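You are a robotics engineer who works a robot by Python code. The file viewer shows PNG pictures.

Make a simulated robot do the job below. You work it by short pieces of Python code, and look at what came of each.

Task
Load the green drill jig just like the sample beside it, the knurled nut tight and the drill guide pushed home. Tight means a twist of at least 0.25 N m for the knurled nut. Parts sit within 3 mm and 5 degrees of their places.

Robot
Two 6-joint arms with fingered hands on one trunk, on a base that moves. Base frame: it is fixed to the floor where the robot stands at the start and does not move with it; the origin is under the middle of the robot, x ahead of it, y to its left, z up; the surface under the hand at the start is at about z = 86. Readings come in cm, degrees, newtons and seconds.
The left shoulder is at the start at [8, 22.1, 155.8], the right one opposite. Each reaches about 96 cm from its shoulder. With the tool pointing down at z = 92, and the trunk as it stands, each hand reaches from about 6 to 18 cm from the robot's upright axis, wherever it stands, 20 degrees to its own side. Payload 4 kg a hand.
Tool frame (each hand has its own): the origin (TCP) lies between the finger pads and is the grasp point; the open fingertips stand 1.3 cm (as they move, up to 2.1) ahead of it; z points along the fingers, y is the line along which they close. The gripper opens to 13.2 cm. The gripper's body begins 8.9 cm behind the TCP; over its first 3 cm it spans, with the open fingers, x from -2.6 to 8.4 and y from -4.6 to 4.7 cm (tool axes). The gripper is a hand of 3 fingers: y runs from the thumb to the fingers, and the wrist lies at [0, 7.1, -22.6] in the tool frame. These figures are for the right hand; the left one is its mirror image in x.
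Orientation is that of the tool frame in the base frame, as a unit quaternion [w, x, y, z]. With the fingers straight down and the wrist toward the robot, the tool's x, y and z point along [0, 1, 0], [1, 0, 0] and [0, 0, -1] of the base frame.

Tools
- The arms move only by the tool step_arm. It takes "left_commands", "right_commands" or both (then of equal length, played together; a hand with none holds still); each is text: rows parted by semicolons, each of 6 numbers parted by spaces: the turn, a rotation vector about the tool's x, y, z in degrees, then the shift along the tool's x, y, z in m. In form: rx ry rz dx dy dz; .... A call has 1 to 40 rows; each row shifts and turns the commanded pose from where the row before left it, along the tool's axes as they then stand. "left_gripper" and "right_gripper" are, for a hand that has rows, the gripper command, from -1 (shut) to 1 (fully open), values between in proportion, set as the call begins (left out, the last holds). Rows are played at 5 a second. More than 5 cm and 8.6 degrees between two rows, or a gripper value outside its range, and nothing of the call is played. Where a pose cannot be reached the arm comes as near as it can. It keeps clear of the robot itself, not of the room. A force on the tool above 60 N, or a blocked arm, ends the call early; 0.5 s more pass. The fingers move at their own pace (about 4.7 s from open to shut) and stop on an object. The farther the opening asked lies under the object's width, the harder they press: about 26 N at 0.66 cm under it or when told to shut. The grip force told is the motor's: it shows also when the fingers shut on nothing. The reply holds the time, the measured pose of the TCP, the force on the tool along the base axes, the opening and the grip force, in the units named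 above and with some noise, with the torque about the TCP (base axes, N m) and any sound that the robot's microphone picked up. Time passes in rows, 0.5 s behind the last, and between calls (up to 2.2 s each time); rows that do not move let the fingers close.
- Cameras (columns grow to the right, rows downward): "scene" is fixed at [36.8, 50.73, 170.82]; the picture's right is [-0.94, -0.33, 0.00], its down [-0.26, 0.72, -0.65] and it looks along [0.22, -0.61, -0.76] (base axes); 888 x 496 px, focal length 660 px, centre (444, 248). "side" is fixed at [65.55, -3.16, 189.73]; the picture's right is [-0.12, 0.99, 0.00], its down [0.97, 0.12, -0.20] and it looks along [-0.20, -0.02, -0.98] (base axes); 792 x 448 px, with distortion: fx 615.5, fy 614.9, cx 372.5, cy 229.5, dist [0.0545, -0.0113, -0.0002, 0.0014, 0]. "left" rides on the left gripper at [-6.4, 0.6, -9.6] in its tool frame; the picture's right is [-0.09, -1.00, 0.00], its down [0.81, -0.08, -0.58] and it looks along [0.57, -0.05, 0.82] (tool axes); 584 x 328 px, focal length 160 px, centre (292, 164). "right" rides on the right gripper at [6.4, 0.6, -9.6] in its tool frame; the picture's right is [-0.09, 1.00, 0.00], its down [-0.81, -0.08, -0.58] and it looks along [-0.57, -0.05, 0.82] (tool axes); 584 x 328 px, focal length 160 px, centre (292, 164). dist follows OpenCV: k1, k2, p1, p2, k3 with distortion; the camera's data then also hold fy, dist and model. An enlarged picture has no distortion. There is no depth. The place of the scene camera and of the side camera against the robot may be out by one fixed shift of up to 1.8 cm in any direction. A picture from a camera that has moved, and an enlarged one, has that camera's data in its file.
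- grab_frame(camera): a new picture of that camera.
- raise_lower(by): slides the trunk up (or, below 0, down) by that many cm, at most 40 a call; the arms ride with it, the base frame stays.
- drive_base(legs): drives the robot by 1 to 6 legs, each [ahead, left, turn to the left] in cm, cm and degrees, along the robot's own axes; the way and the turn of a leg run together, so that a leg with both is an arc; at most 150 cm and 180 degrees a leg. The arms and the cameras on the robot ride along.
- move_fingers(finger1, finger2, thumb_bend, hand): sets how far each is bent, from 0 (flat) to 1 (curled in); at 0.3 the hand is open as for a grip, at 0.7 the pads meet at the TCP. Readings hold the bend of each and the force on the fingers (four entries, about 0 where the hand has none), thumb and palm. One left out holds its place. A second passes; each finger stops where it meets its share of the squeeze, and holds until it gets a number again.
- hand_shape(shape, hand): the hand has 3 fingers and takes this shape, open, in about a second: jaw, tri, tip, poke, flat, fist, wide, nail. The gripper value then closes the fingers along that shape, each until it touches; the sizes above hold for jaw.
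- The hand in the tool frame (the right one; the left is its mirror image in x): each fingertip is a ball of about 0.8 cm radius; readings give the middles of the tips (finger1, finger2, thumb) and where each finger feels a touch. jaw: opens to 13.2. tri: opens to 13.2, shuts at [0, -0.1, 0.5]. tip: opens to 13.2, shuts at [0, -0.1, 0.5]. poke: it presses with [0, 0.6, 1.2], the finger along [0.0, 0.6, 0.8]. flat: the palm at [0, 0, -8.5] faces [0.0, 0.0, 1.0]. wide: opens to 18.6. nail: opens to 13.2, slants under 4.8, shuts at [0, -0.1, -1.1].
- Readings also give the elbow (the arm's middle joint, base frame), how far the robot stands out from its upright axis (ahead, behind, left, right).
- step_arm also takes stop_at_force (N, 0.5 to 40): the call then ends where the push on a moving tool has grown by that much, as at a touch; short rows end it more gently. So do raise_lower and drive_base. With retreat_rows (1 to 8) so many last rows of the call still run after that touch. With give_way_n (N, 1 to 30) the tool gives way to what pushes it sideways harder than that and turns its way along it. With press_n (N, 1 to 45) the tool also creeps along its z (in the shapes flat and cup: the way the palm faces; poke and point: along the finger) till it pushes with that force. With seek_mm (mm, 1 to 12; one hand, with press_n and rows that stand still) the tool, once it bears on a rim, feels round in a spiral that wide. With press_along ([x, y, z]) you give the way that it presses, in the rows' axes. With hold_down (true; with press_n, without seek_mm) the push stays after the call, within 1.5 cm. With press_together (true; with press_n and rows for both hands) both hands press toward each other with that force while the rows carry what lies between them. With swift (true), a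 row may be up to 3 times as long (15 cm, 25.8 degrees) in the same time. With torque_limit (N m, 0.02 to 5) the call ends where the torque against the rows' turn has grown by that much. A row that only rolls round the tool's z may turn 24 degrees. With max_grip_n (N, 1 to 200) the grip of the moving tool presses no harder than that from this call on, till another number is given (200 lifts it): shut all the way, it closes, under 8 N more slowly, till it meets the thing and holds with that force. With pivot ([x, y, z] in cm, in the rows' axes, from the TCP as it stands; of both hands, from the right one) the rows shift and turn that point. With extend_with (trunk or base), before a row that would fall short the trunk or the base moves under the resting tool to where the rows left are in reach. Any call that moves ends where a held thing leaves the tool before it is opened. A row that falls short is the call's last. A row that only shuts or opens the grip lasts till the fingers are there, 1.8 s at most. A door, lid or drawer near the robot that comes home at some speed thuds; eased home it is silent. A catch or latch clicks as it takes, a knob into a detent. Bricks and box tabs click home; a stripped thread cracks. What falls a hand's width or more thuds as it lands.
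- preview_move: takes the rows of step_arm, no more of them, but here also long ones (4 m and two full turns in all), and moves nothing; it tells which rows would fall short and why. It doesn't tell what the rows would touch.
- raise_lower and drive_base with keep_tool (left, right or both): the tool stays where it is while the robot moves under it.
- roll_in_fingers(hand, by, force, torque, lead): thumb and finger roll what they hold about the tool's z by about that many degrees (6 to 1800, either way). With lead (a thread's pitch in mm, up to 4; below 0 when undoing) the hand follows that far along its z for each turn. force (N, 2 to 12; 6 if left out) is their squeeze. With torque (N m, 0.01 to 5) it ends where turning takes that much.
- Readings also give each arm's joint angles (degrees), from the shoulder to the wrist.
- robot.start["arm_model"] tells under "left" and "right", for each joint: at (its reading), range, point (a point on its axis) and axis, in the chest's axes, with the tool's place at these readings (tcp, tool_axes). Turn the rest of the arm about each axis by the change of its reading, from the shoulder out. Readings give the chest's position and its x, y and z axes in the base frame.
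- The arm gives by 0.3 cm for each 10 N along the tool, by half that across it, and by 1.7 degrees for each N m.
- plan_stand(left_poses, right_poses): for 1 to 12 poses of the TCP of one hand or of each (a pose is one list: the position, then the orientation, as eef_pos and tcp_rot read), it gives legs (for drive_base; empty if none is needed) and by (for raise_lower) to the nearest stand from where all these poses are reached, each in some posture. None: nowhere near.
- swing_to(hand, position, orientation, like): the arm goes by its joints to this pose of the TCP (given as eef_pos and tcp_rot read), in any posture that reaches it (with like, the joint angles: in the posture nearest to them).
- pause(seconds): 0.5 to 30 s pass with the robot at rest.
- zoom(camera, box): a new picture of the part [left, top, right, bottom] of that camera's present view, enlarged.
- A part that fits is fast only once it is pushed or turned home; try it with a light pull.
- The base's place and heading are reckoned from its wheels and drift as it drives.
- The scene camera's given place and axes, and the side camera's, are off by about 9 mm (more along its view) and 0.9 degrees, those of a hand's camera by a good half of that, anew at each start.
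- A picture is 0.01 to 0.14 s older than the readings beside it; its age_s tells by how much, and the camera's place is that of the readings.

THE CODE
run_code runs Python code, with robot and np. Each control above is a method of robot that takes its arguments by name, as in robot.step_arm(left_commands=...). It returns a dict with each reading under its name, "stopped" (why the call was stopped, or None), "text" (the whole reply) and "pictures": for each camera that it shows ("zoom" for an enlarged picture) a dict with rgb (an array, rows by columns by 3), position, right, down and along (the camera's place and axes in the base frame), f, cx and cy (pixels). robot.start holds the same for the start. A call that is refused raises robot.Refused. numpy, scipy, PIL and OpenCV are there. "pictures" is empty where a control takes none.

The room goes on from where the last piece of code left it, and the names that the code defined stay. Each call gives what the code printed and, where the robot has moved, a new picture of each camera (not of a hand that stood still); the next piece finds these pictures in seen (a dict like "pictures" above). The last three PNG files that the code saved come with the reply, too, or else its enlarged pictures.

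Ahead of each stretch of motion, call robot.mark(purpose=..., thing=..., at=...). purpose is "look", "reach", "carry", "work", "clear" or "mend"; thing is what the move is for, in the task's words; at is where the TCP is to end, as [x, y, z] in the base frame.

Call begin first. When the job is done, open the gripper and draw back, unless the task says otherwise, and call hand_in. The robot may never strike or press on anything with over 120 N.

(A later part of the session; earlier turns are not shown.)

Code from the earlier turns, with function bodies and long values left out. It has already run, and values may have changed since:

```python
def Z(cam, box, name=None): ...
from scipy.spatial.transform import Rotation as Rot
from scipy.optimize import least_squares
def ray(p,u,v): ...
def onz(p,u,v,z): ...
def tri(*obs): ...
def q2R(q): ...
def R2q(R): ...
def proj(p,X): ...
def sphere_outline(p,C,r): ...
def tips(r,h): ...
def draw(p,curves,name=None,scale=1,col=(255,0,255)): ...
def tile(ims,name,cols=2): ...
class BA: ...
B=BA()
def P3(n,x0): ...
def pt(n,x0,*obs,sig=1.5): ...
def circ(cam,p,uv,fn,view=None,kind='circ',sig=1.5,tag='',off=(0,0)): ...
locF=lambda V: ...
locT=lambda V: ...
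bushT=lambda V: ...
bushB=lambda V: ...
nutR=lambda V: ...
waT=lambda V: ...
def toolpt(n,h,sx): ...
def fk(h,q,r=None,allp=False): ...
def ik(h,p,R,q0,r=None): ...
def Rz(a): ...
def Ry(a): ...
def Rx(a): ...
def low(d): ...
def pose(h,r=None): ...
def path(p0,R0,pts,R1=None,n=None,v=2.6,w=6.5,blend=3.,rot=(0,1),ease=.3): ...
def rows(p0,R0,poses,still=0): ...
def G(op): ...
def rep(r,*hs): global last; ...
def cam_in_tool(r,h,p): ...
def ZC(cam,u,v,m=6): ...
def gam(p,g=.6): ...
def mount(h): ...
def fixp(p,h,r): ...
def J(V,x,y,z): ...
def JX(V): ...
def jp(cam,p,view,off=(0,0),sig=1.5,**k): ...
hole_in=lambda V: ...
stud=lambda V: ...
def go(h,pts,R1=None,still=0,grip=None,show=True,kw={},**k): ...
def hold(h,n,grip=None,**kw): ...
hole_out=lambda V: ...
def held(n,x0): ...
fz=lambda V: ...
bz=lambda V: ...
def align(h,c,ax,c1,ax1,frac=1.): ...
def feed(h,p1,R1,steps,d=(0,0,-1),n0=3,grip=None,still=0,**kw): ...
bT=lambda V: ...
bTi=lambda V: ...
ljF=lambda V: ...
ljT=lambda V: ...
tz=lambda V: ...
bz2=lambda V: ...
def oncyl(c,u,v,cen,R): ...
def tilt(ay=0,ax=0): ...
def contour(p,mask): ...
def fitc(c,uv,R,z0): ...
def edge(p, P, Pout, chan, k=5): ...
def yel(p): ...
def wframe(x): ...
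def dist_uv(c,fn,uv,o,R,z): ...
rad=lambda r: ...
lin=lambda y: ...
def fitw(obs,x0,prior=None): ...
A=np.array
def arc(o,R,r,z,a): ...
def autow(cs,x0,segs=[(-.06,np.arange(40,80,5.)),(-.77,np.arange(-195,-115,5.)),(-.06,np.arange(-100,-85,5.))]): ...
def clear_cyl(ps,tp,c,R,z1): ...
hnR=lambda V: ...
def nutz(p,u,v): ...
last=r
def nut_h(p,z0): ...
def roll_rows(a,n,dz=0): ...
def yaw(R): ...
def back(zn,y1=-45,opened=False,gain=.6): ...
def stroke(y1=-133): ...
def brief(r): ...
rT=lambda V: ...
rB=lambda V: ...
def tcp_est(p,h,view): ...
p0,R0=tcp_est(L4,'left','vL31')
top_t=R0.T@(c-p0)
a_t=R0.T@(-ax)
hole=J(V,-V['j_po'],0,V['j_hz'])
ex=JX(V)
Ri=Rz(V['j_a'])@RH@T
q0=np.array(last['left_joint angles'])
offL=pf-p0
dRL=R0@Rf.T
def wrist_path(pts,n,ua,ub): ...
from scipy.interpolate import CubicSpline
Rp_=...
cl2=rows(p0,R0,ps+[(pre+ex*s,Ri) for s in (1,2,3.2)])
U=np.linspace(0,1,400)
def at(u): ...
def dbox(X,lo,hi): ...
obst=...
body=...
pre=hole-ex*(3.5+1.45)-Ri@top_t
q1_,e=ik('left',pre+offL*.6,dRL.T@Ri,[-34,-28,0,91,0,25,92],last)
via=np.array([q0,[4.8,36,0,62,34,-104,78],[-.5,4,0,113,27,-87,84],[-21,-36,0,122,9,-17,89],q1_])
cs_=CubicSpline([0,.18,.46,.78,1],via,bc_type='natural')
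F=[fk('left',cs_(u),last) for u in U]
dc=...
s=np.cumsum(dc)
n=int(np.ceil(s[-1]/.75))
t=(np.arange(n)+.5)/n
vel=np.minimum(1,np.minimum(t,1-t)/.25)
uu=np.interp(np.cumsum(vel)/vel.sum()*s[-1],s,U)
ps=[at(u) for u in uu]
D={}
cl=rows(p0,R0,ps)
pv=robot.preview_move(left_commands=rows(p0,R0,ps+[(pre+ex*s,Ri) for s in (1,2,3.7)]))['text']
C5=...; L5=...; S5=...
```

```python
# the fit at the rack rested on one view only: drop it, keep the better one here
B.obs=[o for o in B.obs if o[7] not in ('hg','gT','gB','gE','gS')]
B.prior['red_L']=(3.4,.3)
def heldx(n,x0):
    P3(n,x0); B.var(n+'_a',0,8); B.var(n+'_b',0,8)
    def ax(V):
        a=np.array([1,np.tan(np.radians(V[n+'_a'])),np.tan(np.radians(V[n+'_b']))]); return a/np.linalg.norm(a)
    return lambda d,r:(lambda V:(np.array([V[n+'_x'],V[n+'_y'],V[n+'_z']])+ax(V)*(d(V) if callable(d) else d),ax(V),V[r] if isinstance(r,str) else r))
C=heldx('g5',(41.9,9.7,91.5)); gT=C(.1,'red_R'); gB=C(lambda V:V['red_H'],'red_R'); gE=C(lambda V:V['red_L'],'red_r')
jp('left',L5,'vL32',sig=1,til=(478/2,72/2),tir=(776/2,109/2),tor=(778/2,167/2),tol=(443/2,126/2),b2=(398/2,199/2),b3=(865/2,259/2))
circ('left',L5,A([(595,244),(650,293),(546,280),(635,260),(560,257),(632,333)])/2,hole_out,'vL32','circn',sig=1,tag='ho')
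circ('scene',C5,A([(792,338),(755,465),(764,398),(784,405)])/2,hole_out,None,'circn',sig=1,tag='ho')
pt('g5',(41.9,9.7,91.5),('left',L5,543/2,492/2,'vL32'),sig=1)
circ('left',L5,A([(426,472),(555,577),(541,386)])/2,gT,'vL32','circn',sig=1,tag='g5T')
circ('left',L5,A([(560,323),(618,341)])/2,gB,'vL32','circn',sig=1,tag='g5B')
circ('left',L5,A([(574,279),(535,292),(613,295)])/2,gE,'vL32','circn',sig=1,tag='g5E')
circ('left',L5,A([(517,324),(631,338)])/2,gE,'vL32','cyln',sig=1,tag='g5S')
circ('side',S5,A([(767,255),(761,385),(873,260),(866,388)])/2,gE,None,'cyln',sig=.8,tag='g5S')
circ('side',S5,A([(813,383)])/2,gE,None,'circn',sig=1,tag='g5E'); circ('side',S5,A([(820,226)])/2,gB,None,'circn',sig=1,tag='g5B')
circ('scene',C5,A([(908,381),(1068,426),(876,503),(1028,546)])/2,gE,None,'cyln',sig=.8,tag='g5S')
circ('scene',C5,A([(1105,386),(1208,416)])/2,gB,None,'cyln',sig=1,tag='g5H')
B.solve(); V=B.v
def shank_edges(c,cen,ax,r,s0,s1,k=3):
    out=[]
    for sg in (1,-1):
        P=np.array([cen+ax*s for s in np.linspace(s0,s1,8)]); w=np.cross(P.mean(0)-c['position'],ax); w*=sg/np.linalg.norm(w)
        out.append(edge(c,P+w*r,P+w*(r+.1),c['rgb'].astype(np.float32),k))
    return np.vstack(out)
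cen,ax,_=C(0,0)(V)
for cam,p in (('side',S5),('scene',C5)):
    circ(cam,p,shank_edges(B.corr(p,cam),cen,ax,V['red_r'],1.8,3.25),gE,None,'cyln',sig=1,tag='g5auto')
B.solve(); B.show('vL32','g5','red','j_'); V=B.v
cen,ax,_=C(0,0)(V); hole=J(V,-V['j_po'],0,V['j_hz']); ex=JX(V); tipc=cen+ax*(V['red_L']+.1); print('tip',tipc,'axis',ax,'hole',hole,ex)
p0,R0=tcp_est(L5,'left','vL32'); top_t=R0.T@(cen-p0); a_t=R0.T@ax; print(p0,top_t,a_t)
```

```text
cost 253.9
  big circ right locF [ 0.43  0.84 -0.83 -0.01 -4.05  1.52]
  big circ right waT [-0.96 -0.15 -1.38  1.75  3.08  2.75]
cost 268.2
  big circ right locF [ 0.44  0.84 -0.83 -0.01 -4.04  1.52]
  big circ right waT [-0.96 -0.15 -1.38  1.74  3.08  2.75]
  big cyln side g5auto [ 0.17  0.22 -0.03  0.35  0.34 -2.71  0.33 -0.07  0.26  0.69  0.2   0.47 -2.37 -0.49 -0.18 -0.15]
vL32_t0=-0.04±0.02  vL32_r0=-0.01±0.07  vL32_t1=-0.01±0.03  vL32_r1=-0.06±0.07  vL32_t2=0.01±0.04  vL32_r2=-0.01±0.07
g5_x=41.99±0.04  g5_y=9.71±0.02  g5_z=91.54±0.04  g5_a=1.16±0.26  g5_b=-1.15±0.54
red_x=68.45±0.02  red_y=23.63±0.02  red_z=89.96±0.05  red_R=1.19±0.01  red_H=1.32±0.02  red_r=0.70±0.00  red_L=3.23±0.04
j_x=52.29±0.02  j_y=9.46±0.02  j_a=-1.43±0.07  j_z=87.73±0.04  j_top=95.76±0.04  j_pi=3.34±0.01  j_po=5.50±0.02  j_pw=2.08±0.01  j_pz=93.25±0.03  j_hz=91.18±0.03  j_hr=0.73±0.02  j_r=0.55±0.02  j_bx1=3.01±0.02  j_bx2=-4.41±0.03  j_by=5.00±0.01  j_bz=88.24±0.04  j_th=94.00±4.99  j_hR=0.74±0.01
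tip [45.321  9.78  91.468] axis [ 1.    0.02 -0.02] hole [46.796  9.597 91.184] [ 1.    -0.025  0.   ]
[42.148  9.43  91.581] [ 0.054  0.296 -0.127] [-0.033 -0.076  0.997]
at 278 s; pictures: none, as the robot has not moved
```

```python
p0m,R0m=pose('left'); dlt=p0m-p0
pa,Ra=align('left',tipc+dlt,ax,hole-ex*.3+dlt,ex,.95)
r=go('left',[pa],Ra,n=4); r33=r
def guide_now(r,s0=1.8,s1=2.9):
    p,R=pose('left',r); cen=p+R@top_t; ax=R@a_t
    pics=[B.corr(ZC('side',467,238),'side'),B.corr(ZC('scene',482,392),'scene')]
    x=np.array([cen[1],cen[2],0,0.])
    mk=lambda x:(np.array([cen[0],x[0],x[1]]),(ax+[0,x[2],x[3]])/np.linalg.norm(ax+[0,x[2],x[3]]))
    for k in (6,2.5):
        E=[shank_edges(c,*mk(x),.70,s0,s1,k) for c in pics]
        def f(x):
            c_,a_=mk(x); out=[]
            for c,e in zip(pics,E):
                for u,v in e:
                    o,d=ray(c,u,v); w=np.cross(d,a_); out.append((abs(w@(c_-o))/np.linalg.norm(w)-.70)/.015)
            return np.r_[out,x[2]/.006,x[3]/.006]
        s=least_squares(f,x,loss='soft_l1'); x=s.x
    return (*mk(x),pics,s.fun)
cen,ax,pics,res=guide_now(r); tipc=cen+ax*(V['red_L']+.1); print('tip-hole',tipc-hole,ax,np.round(res,1))
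L6=fixp(ZC('left',290,140,5),'left',r); draw(L6,[],'a.png',scale=2)
ring=lambda c,r_:np.array([c+r_*(np.cos(t)*np.cross([0,0,1],ex)+np.sin(t)*np.array([0,0,1])) for t in np.linspace(0,6.28,40)])
draw(pics[0],[proj(pics[0],ring(hole-ex*s,.7)) for s in (.4,1.6)],'b.png',scale=2); draw(pics[1],[proj(pics[1],ring(hole-ex*s,.7)) for s in (.4,1.6)],'c.png',scale=2)
```

```text
t 279.2 stopped None chest [0.11, 0.06, 146.18] base [-0.24, 0.12, -0.1]
   left_touch [[-0.88, 1.16, 0.44], [0.68, 1.11, 0.39], [-0.11, -1.02, 0.43]]
   left joints allow a turn about the tool's z of [300.0, -130.0]
  left [43.3   9.41 91.09] yaw 93.24 z [ 0.998  0.057 -0.033] F [0.3, 0.4, -1.1] M [-0.01, -0.01, 0.01] open 1.78 grip 18.3 [9.0, 8.3, 0.0, 0.0, 16.3, 0.1] 
    tips [[-1.33, 1.46, 0.38], [1.27, 1.48, 0.37], [0.03, -1.56, 0.18]] q [-29.6, -28.1, 0.0, 90.3, -15.7, 27.3, 105.0]
tip-hole [-0.31  -0.018 -0.004] [ 1.    -0.021  0.001] [ 0.6  0.3  0.2  0.5 -0.1  0.4  0.4 -3.5  0.4  0.5  1.3  1.4  0.2 -0.2 -1.  -0.6  0.6 -1.2  0.3  0.2 -0.2  0.3  0.1 -0.1 -0.3  0.7  0.3  0.3 -0.1 -0.  -0.3
 -0.  -0.3  0. ]
at 279 s; pictures: scene, left, side, a.png, b.png, c.png
```

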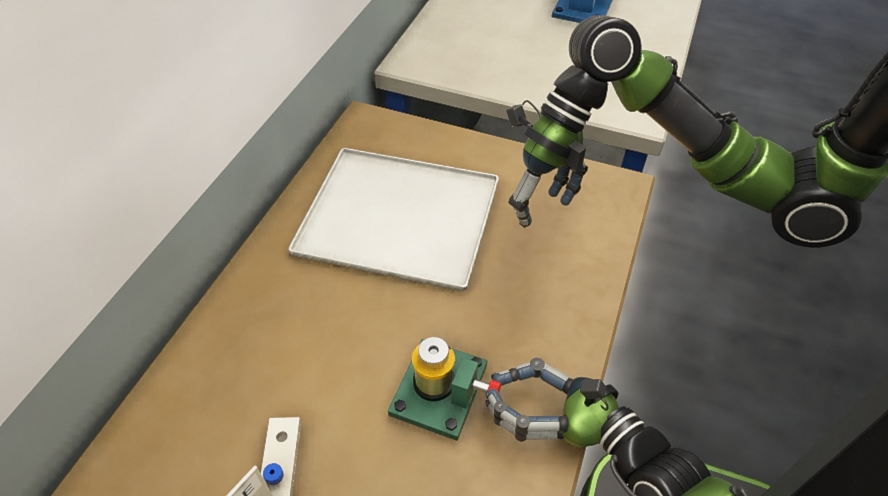

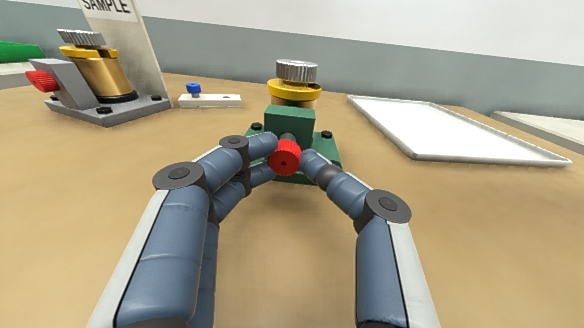

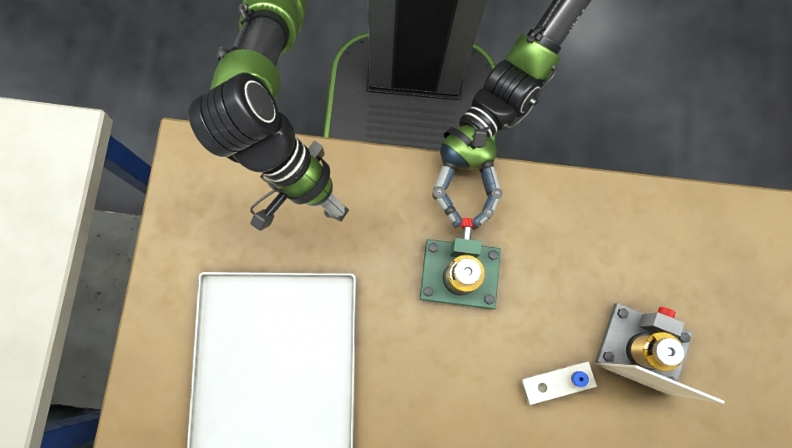

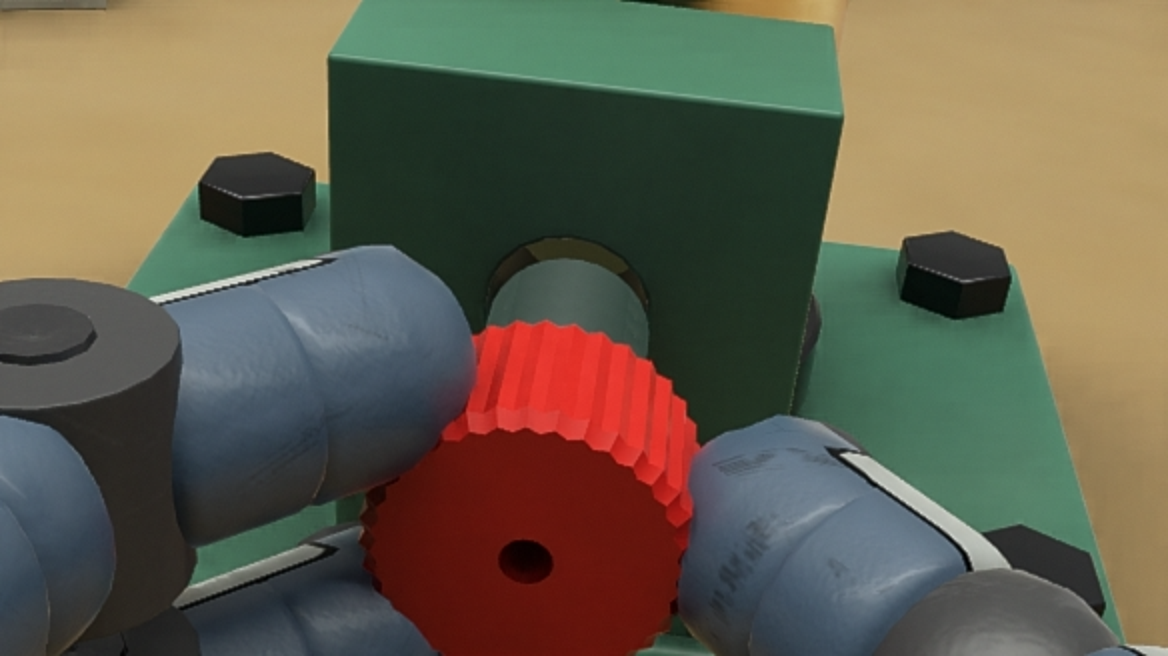

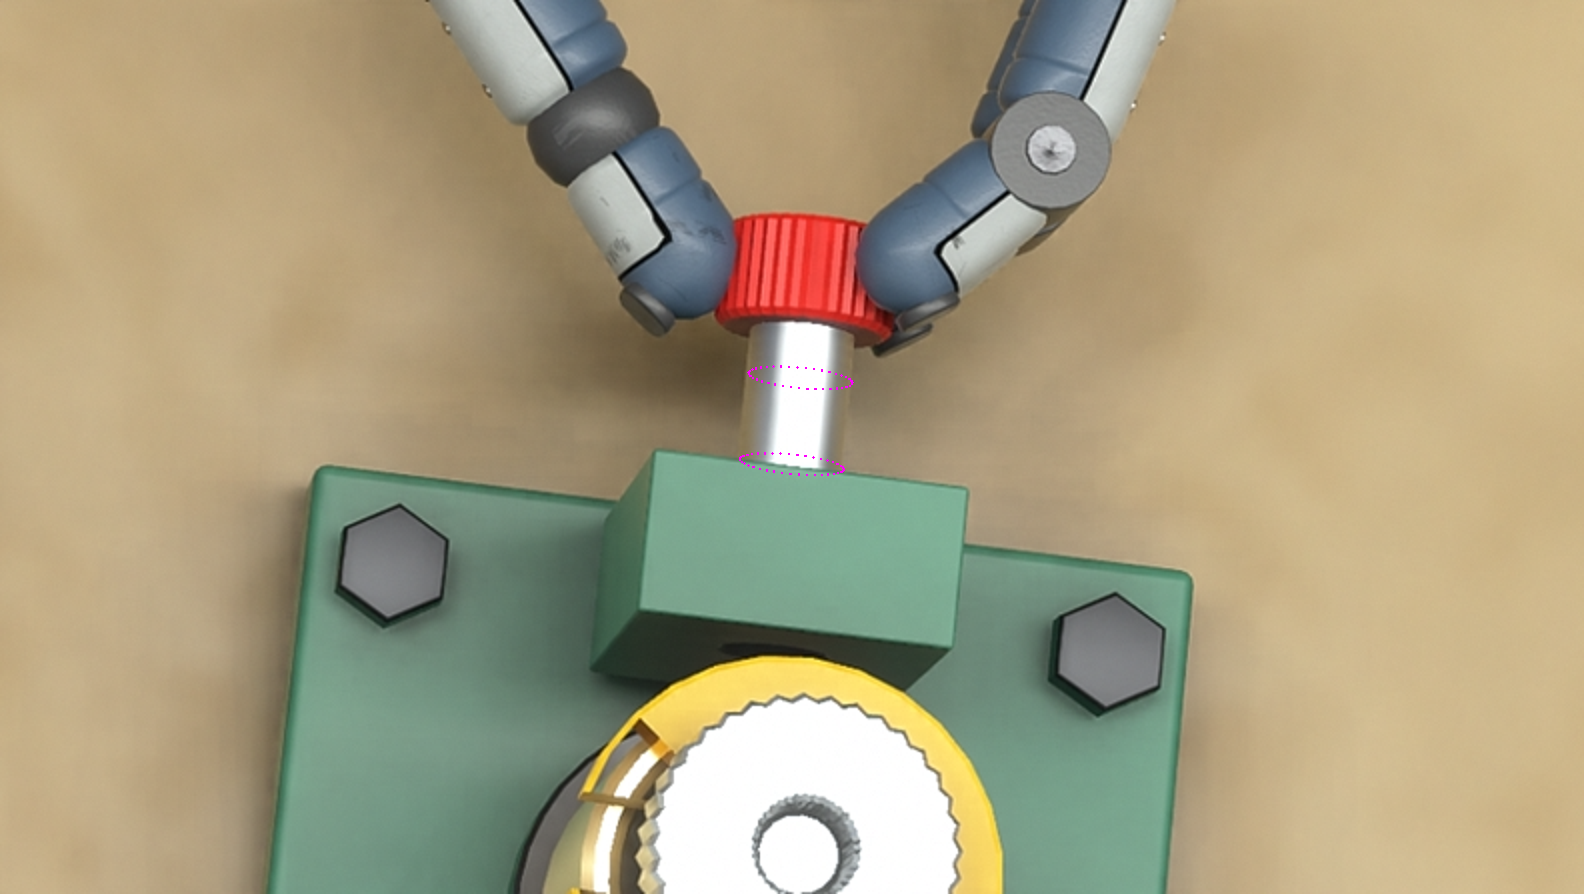

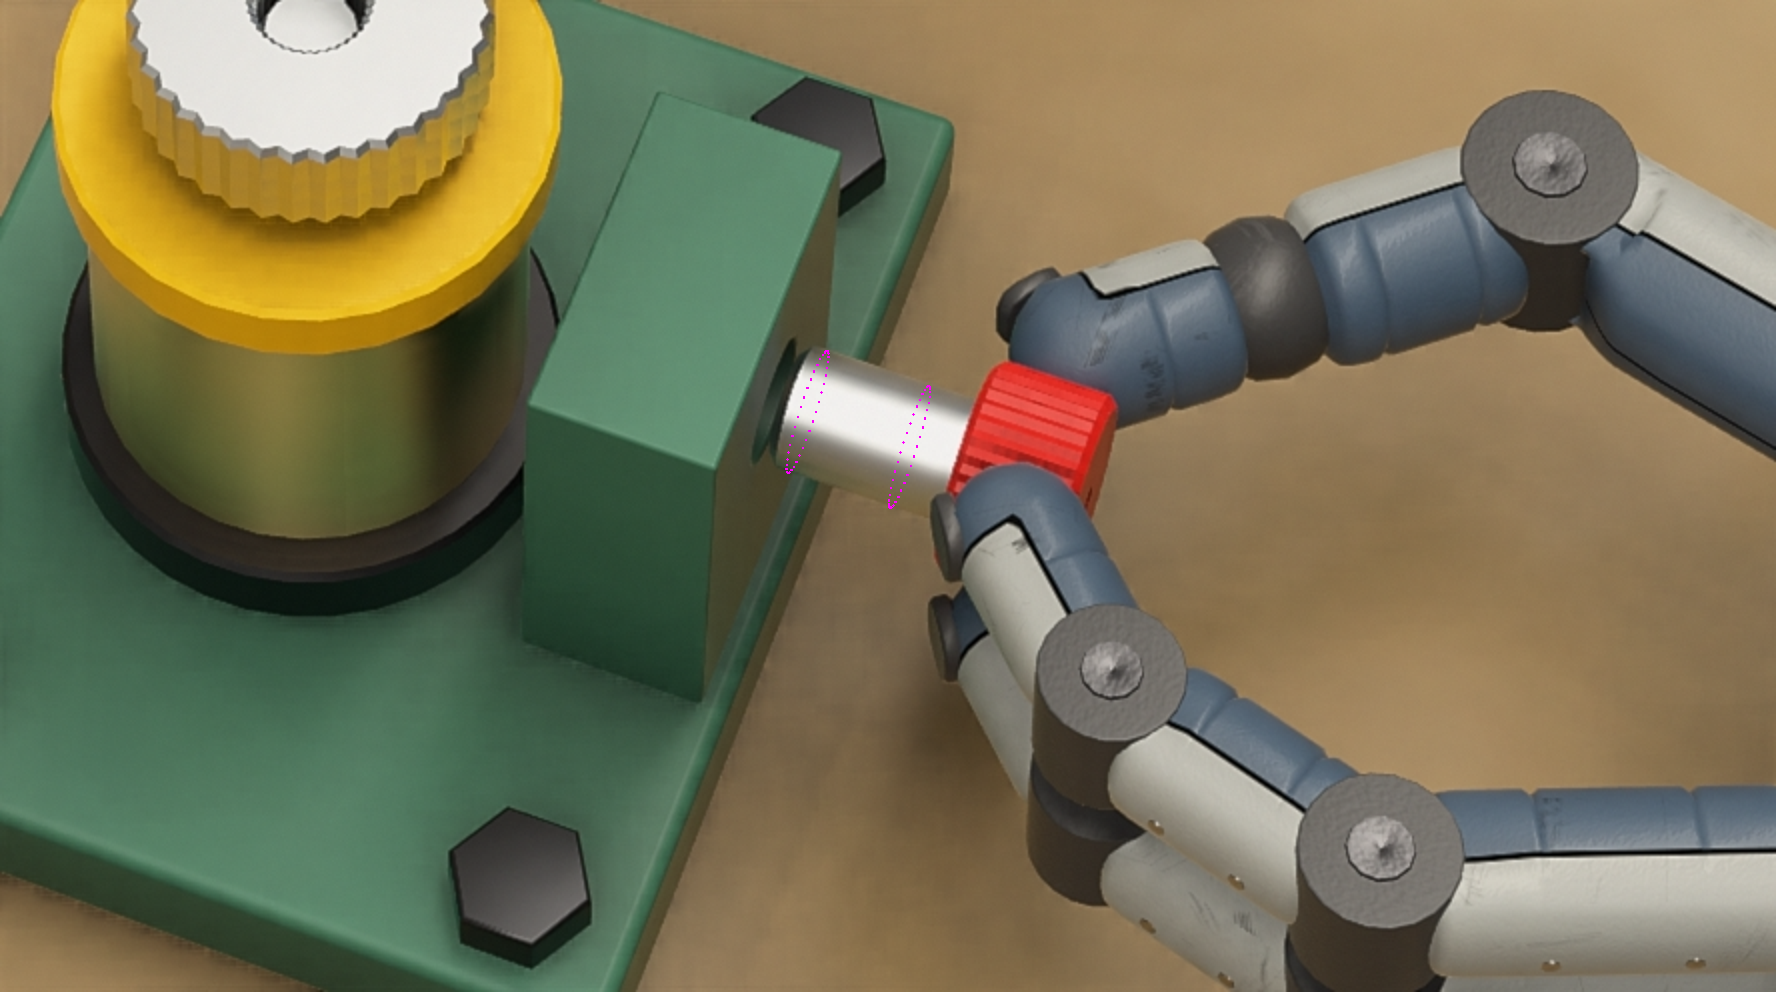

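```python
p0,R0=pose('left')
robot.mark(purpose='work',thing='red drill guide',at=list(map(float,p0+ex*2.25)))
r=feed('left',p0+ex*.1+[0,.02,0],R0,[.1]*4+[.18]*8+[.1]*7,d=ex,n0=1,stop_at_force=6); r34=r
L6=fixp(ZC('left',290,140,4),'left',r); draw(L6,[],'a.png',scale=2)
S6=ZC('side',467,238); C6=ZC('scene',482,392); draw(S6,[],'b.png',scale=2); draw(C6,[],'c.png',scale=2)
```

```text
t 283.5 stopped stopped in row 19 (left hand): the force on the tool changed by as much as was asked; the commanded pose now lies on the row's line, as far along as the tool got chest [0.1, 0.07, 146.18] base [-0.24, 0.12, -0.1]
   left_touch [[-0.84, 1.13, 0.42], [0.69, 1.18, 0.42], [-0.17, -1.07, 0.47]]
   left joints allow a turn about the tool's z of [20.0, -130.0]
   stopped in row 19 (left hand) the force on the tool changed by as much as was asked; the commanded pose now lies on the row's line, as far along as the tool got
  left [45.31  9.41 91.06] yaw 93.08 z [ 0.998  0.054 -0.033] F [-1.6, 1.0, -0.3] M [0.0, 0.01, -0.02] open 1.79 grip 17.8 [9.8, 8.8, 0.1, 0.1, 19.5, 0.0] 
    tips [[-1.33, 1.46, 0.38], [1.27, 1.48, 0.37], [0.03, -1.48, 0.23]] q [-25.6, -25.8, 0.0, 89.0, -25.2, 27.6, 113.5]
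at 283 s; pictures: scene, left, side, a.png, b.png, c.png
```

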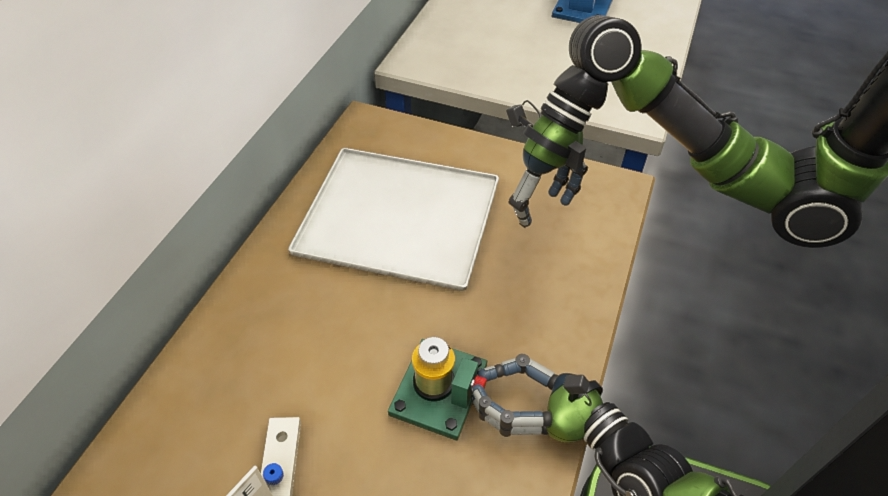

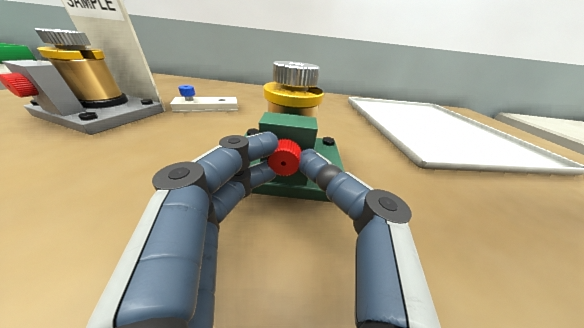

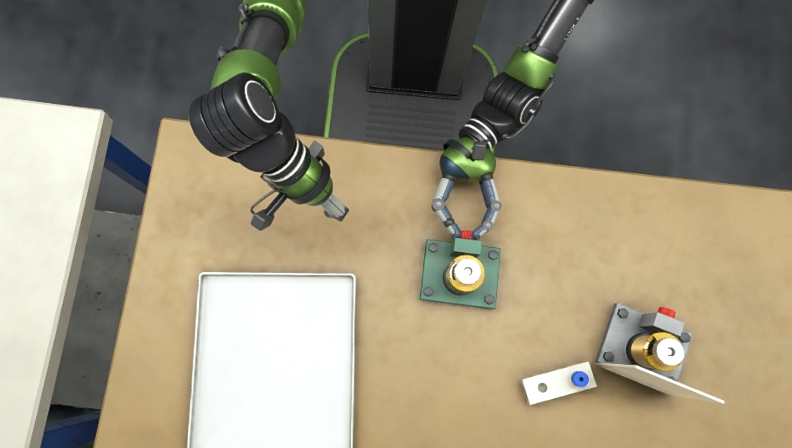

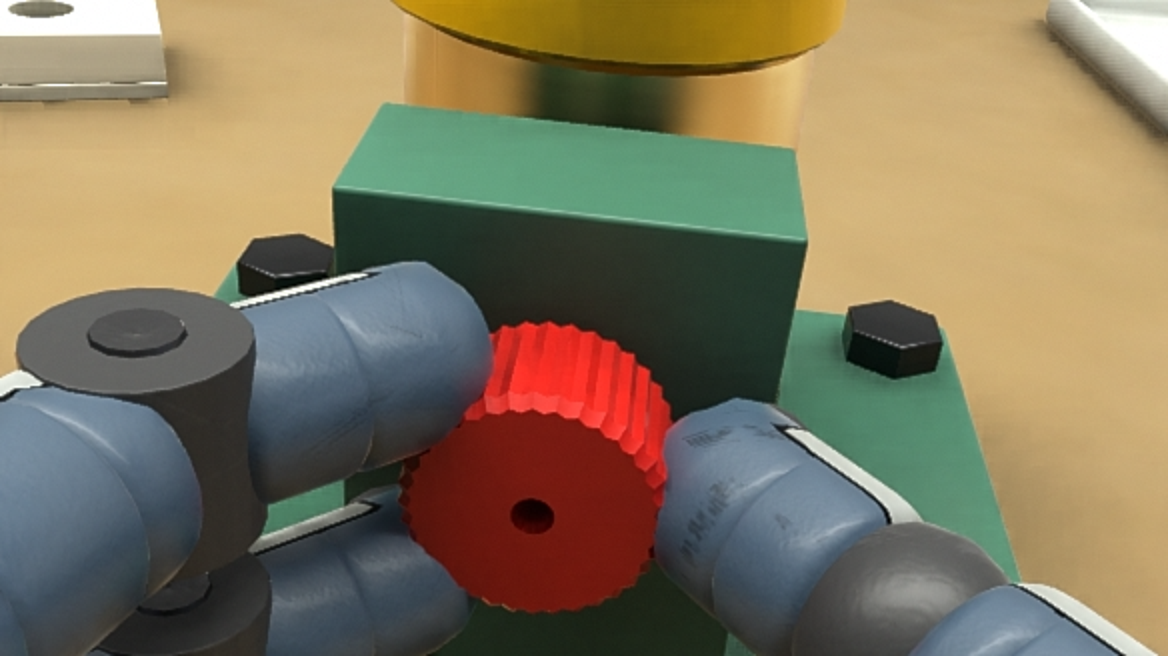

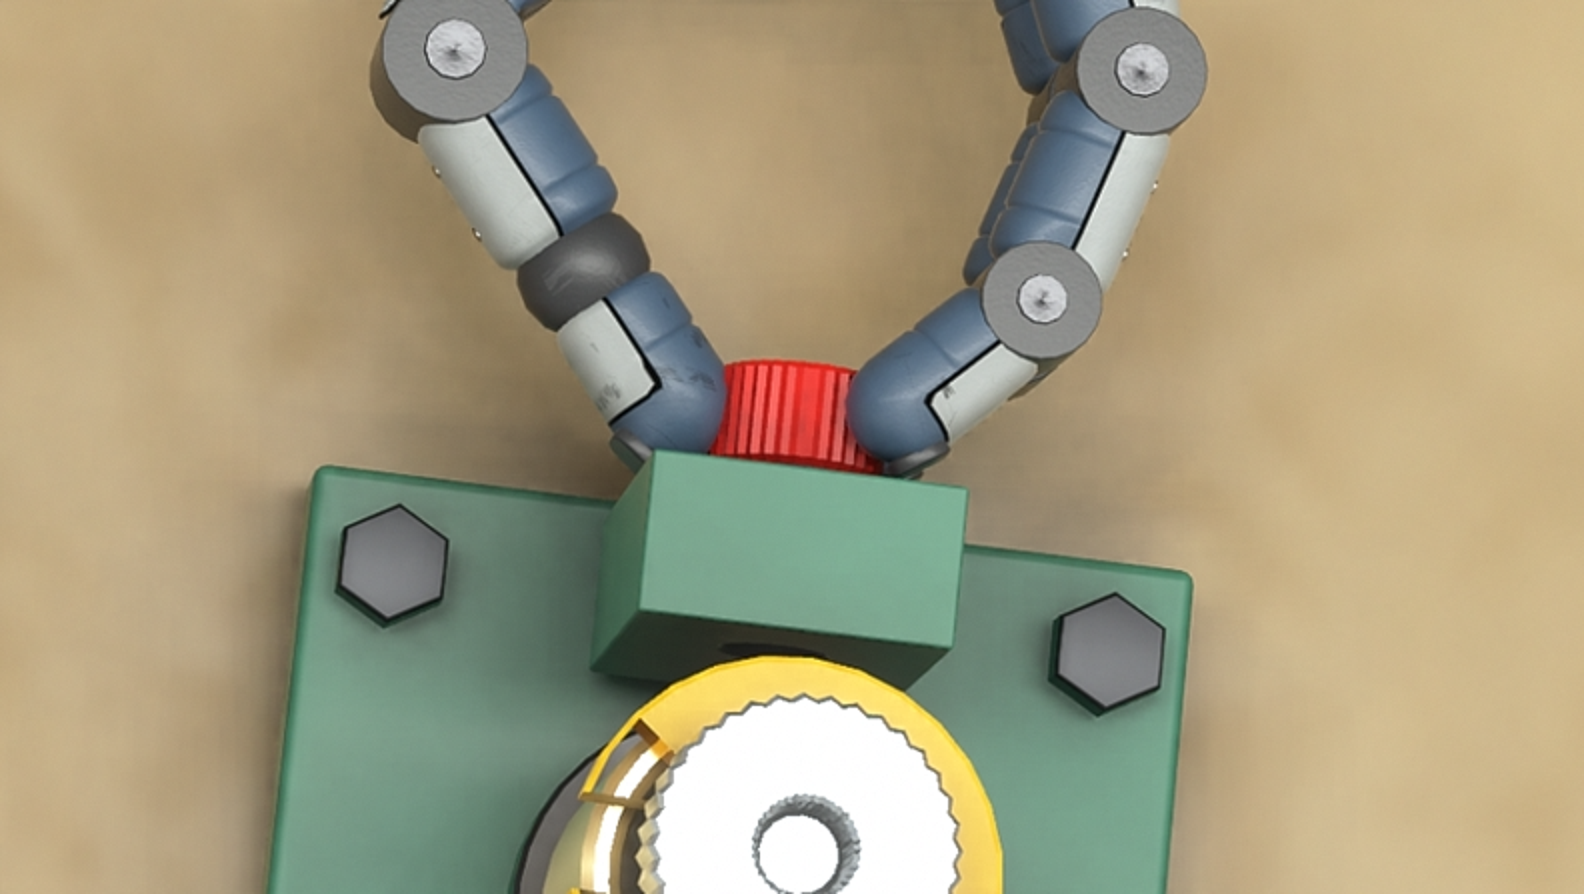

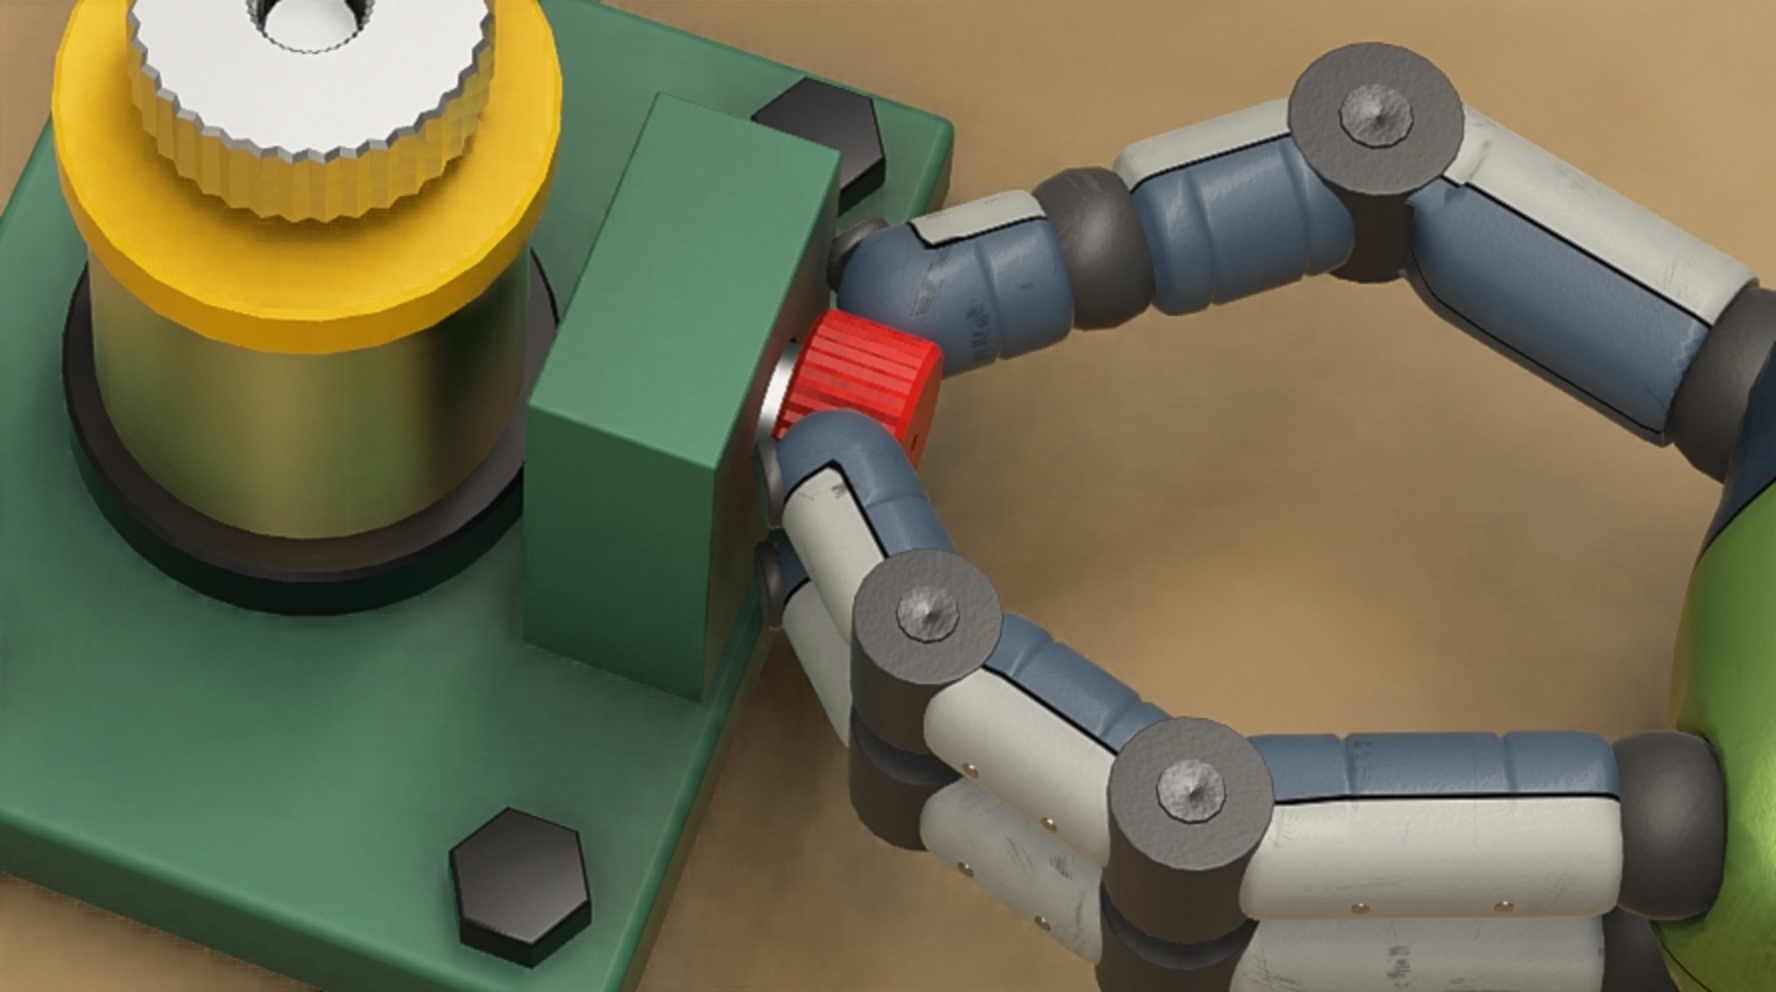

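```python
p0,R0=pose('left'); al=[float(v) for v in R0.T@ex]
r=hold('left',7,grip=-1,max_grip_n=26,press_n=16,press_along=al); r35=r
L7=fixp(ZC('left',290,140,4),'left',r); draw(L7,[],'a.png',scale=2)
S7=ZC('side',467,238); C7=ZC('scene',482,392); draw(C7,[],'c.png',scale=2)
```

```text
t 285.3 stopped None chest [-0.23, -0.12, 146.08] base [-0.25, 0.12, -0.1]
   left_mean force [-12.52, -1.21, -0.79]
   left_touch [[-0.8, 1.08, 0.45], [0.82, 1.01, 0.43], [-0.36, -1.23, 0.69]]
   right_mean force [-0.01, -0.04, -0.19]
   left joints allow a turn about the tool's z of [20.0, -130.0]
  left [45.37  9.33 91.05] yaw 92.76 z [ 0.998  0.048 -0.033] F [-15.6, -2.5, -0.2] M [-0.03, -0.05, -0.25] open 1.86 grip 25.5 [15.3, 12.7, 0.0, 0.1, 40.6, 0.0] 
    tips [[-1.33, 1.46, 0.38], [1.27, 1.48, 0.37], [0.03, -1.48, 0.23]] q [-24.7, -25.5, 0.0, 88.7, -27.8, 28.1, 115.7]
at 285 s; pictures: scene, side, a.png, c.png
```

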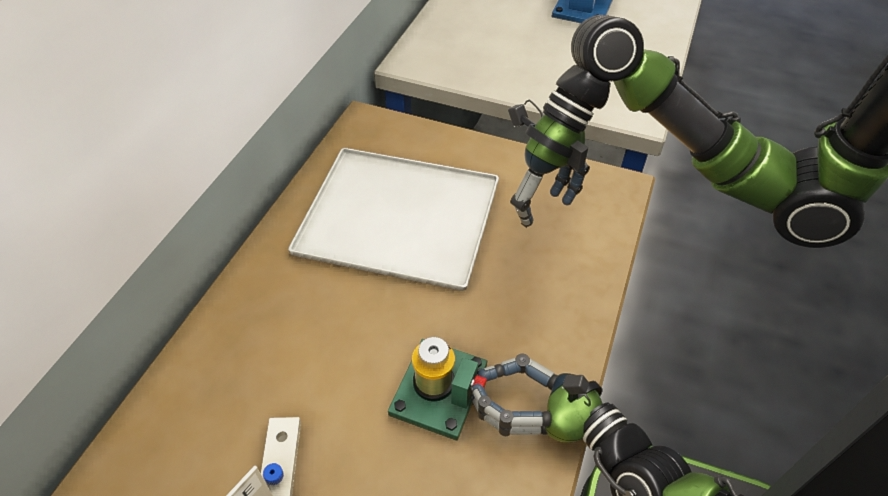

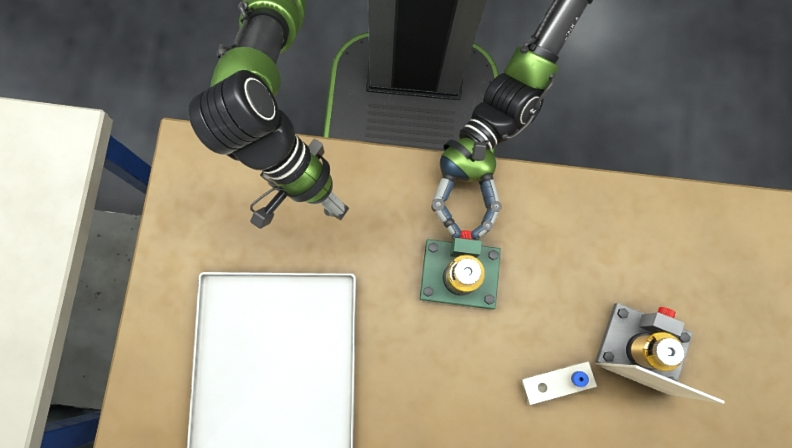

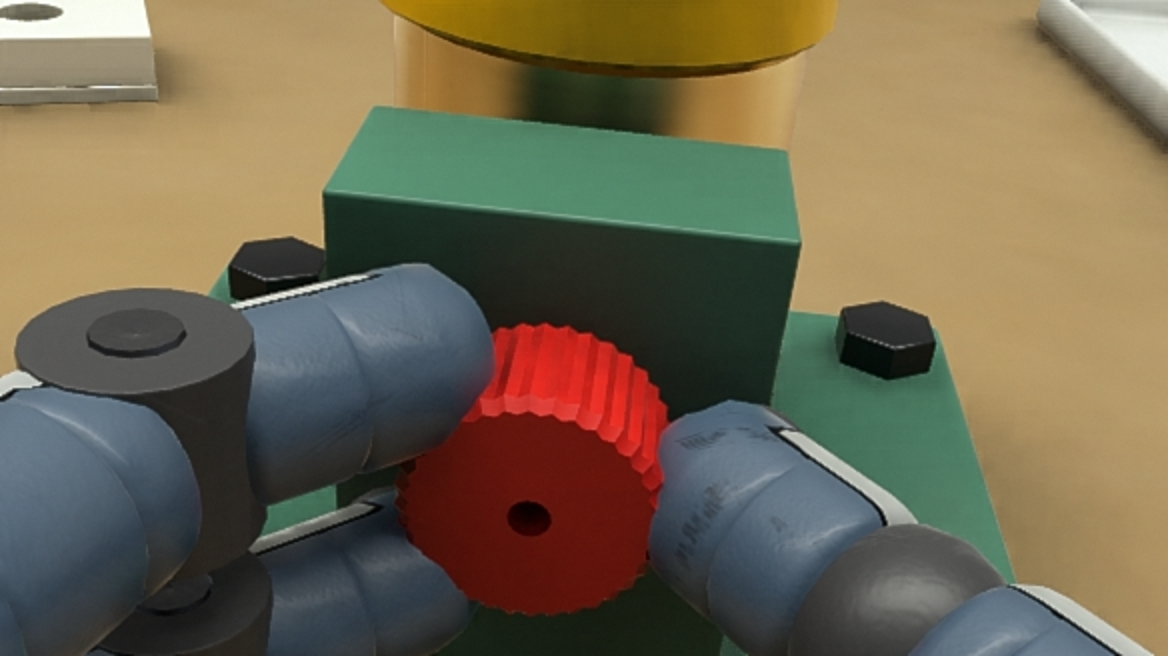

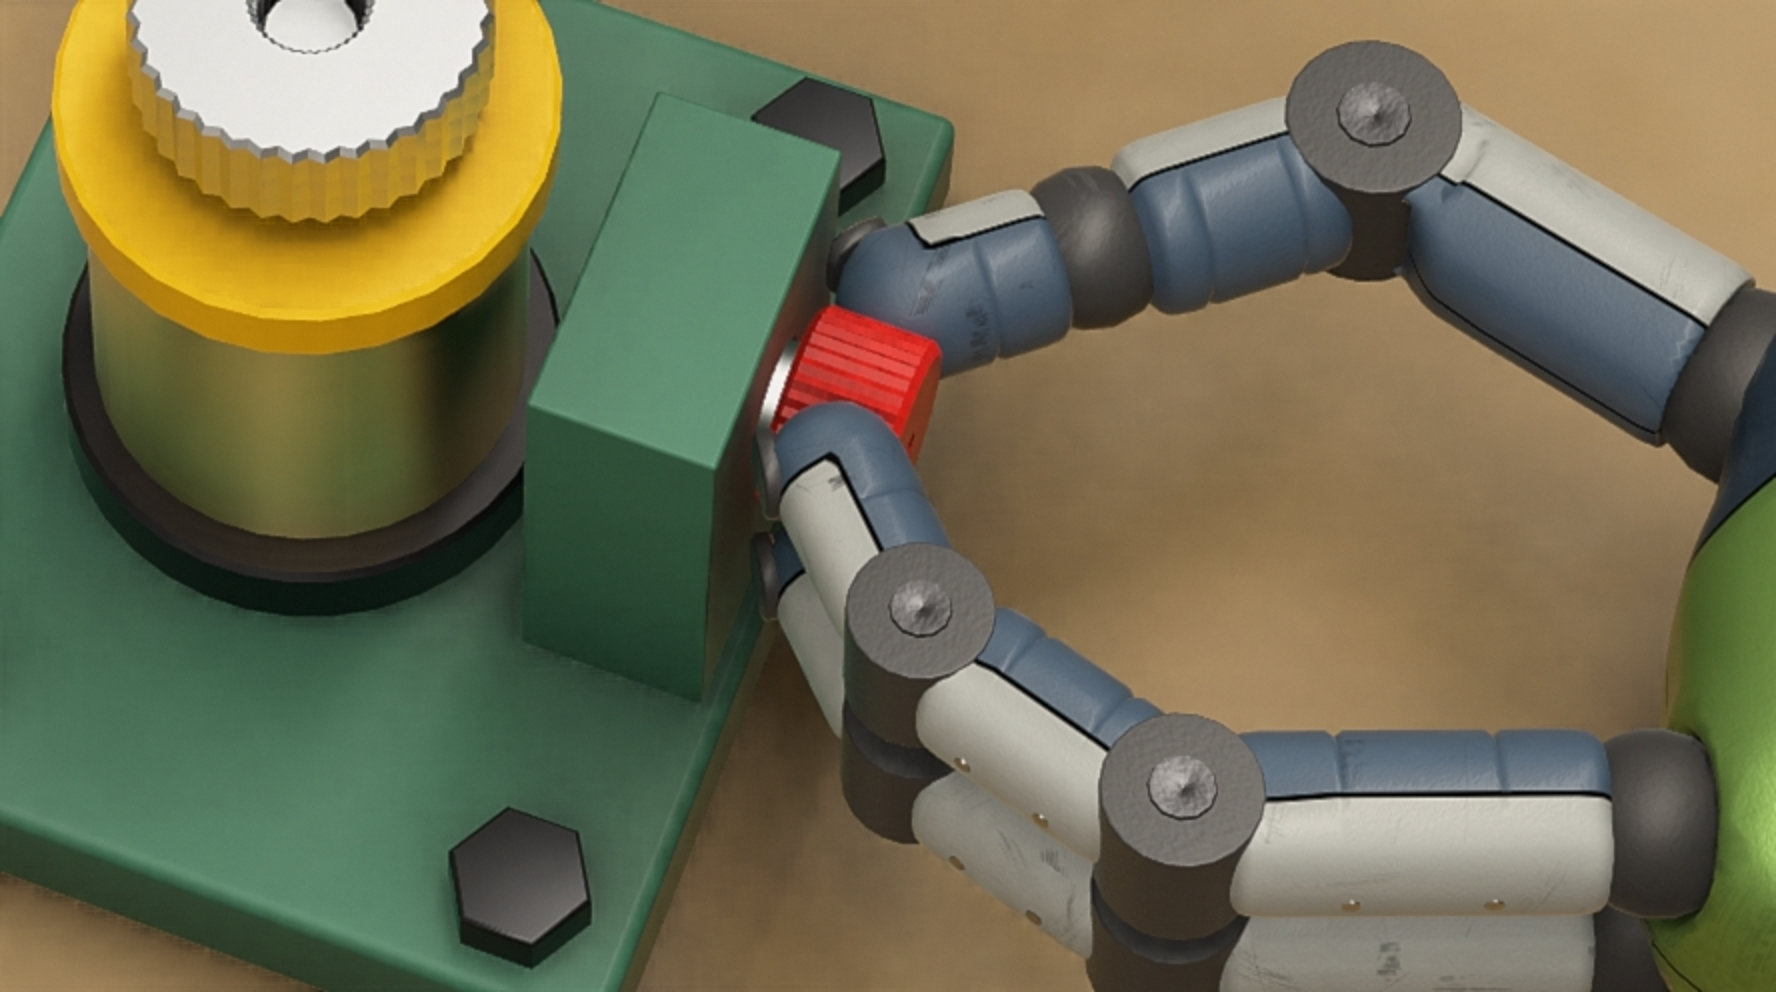

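```python
p0,R0=pose('left')
robot.mark(purpose='work',thing='red drill guide',at=[44.0,10.1,91.1])
r=rep(robot.step_arm(left_commands=rows(p0,R0,[(p0-ex*s,R0) for s in (.3,.35,.7,1.4,2.0,2.3)]),left_gripper=G(2.7)),'left'); r36=r
C8=ZC('scene',482,392); draw(C8,[],'c.png',scale=2); S8=ZC('side',467,238); draw(S8,[],'b.png',scale=2)
```

```text
t 287.1 stopped None chest [0.15, -0.15, 146.14] base [-0.24, 0.12, -0.1]
   left joints allow a turn about the tool's z of [30.0, -130.0]
  left [43.93  9.47 91.06] yaw 93.08 z [ 0.998  0.054 -0.034] F [0.4, -0.2, -1.1] M [0.01, 0.02, -0.04] open 2.54 grip 0.1 [0.0, 0.0, 0.0, 0.1, 0.0, 0.0] 
    tips [[-1.25, 2.1, 0.53], [1.24, 2.12, 0.52], [-0.05, -2.18, 0.36]] q [-28.1, -27.5, 0.0, 89.9, -19.3, 27.5, 108.1]
at 287 s; pictures: scene, left, side, c.png, b.png
```

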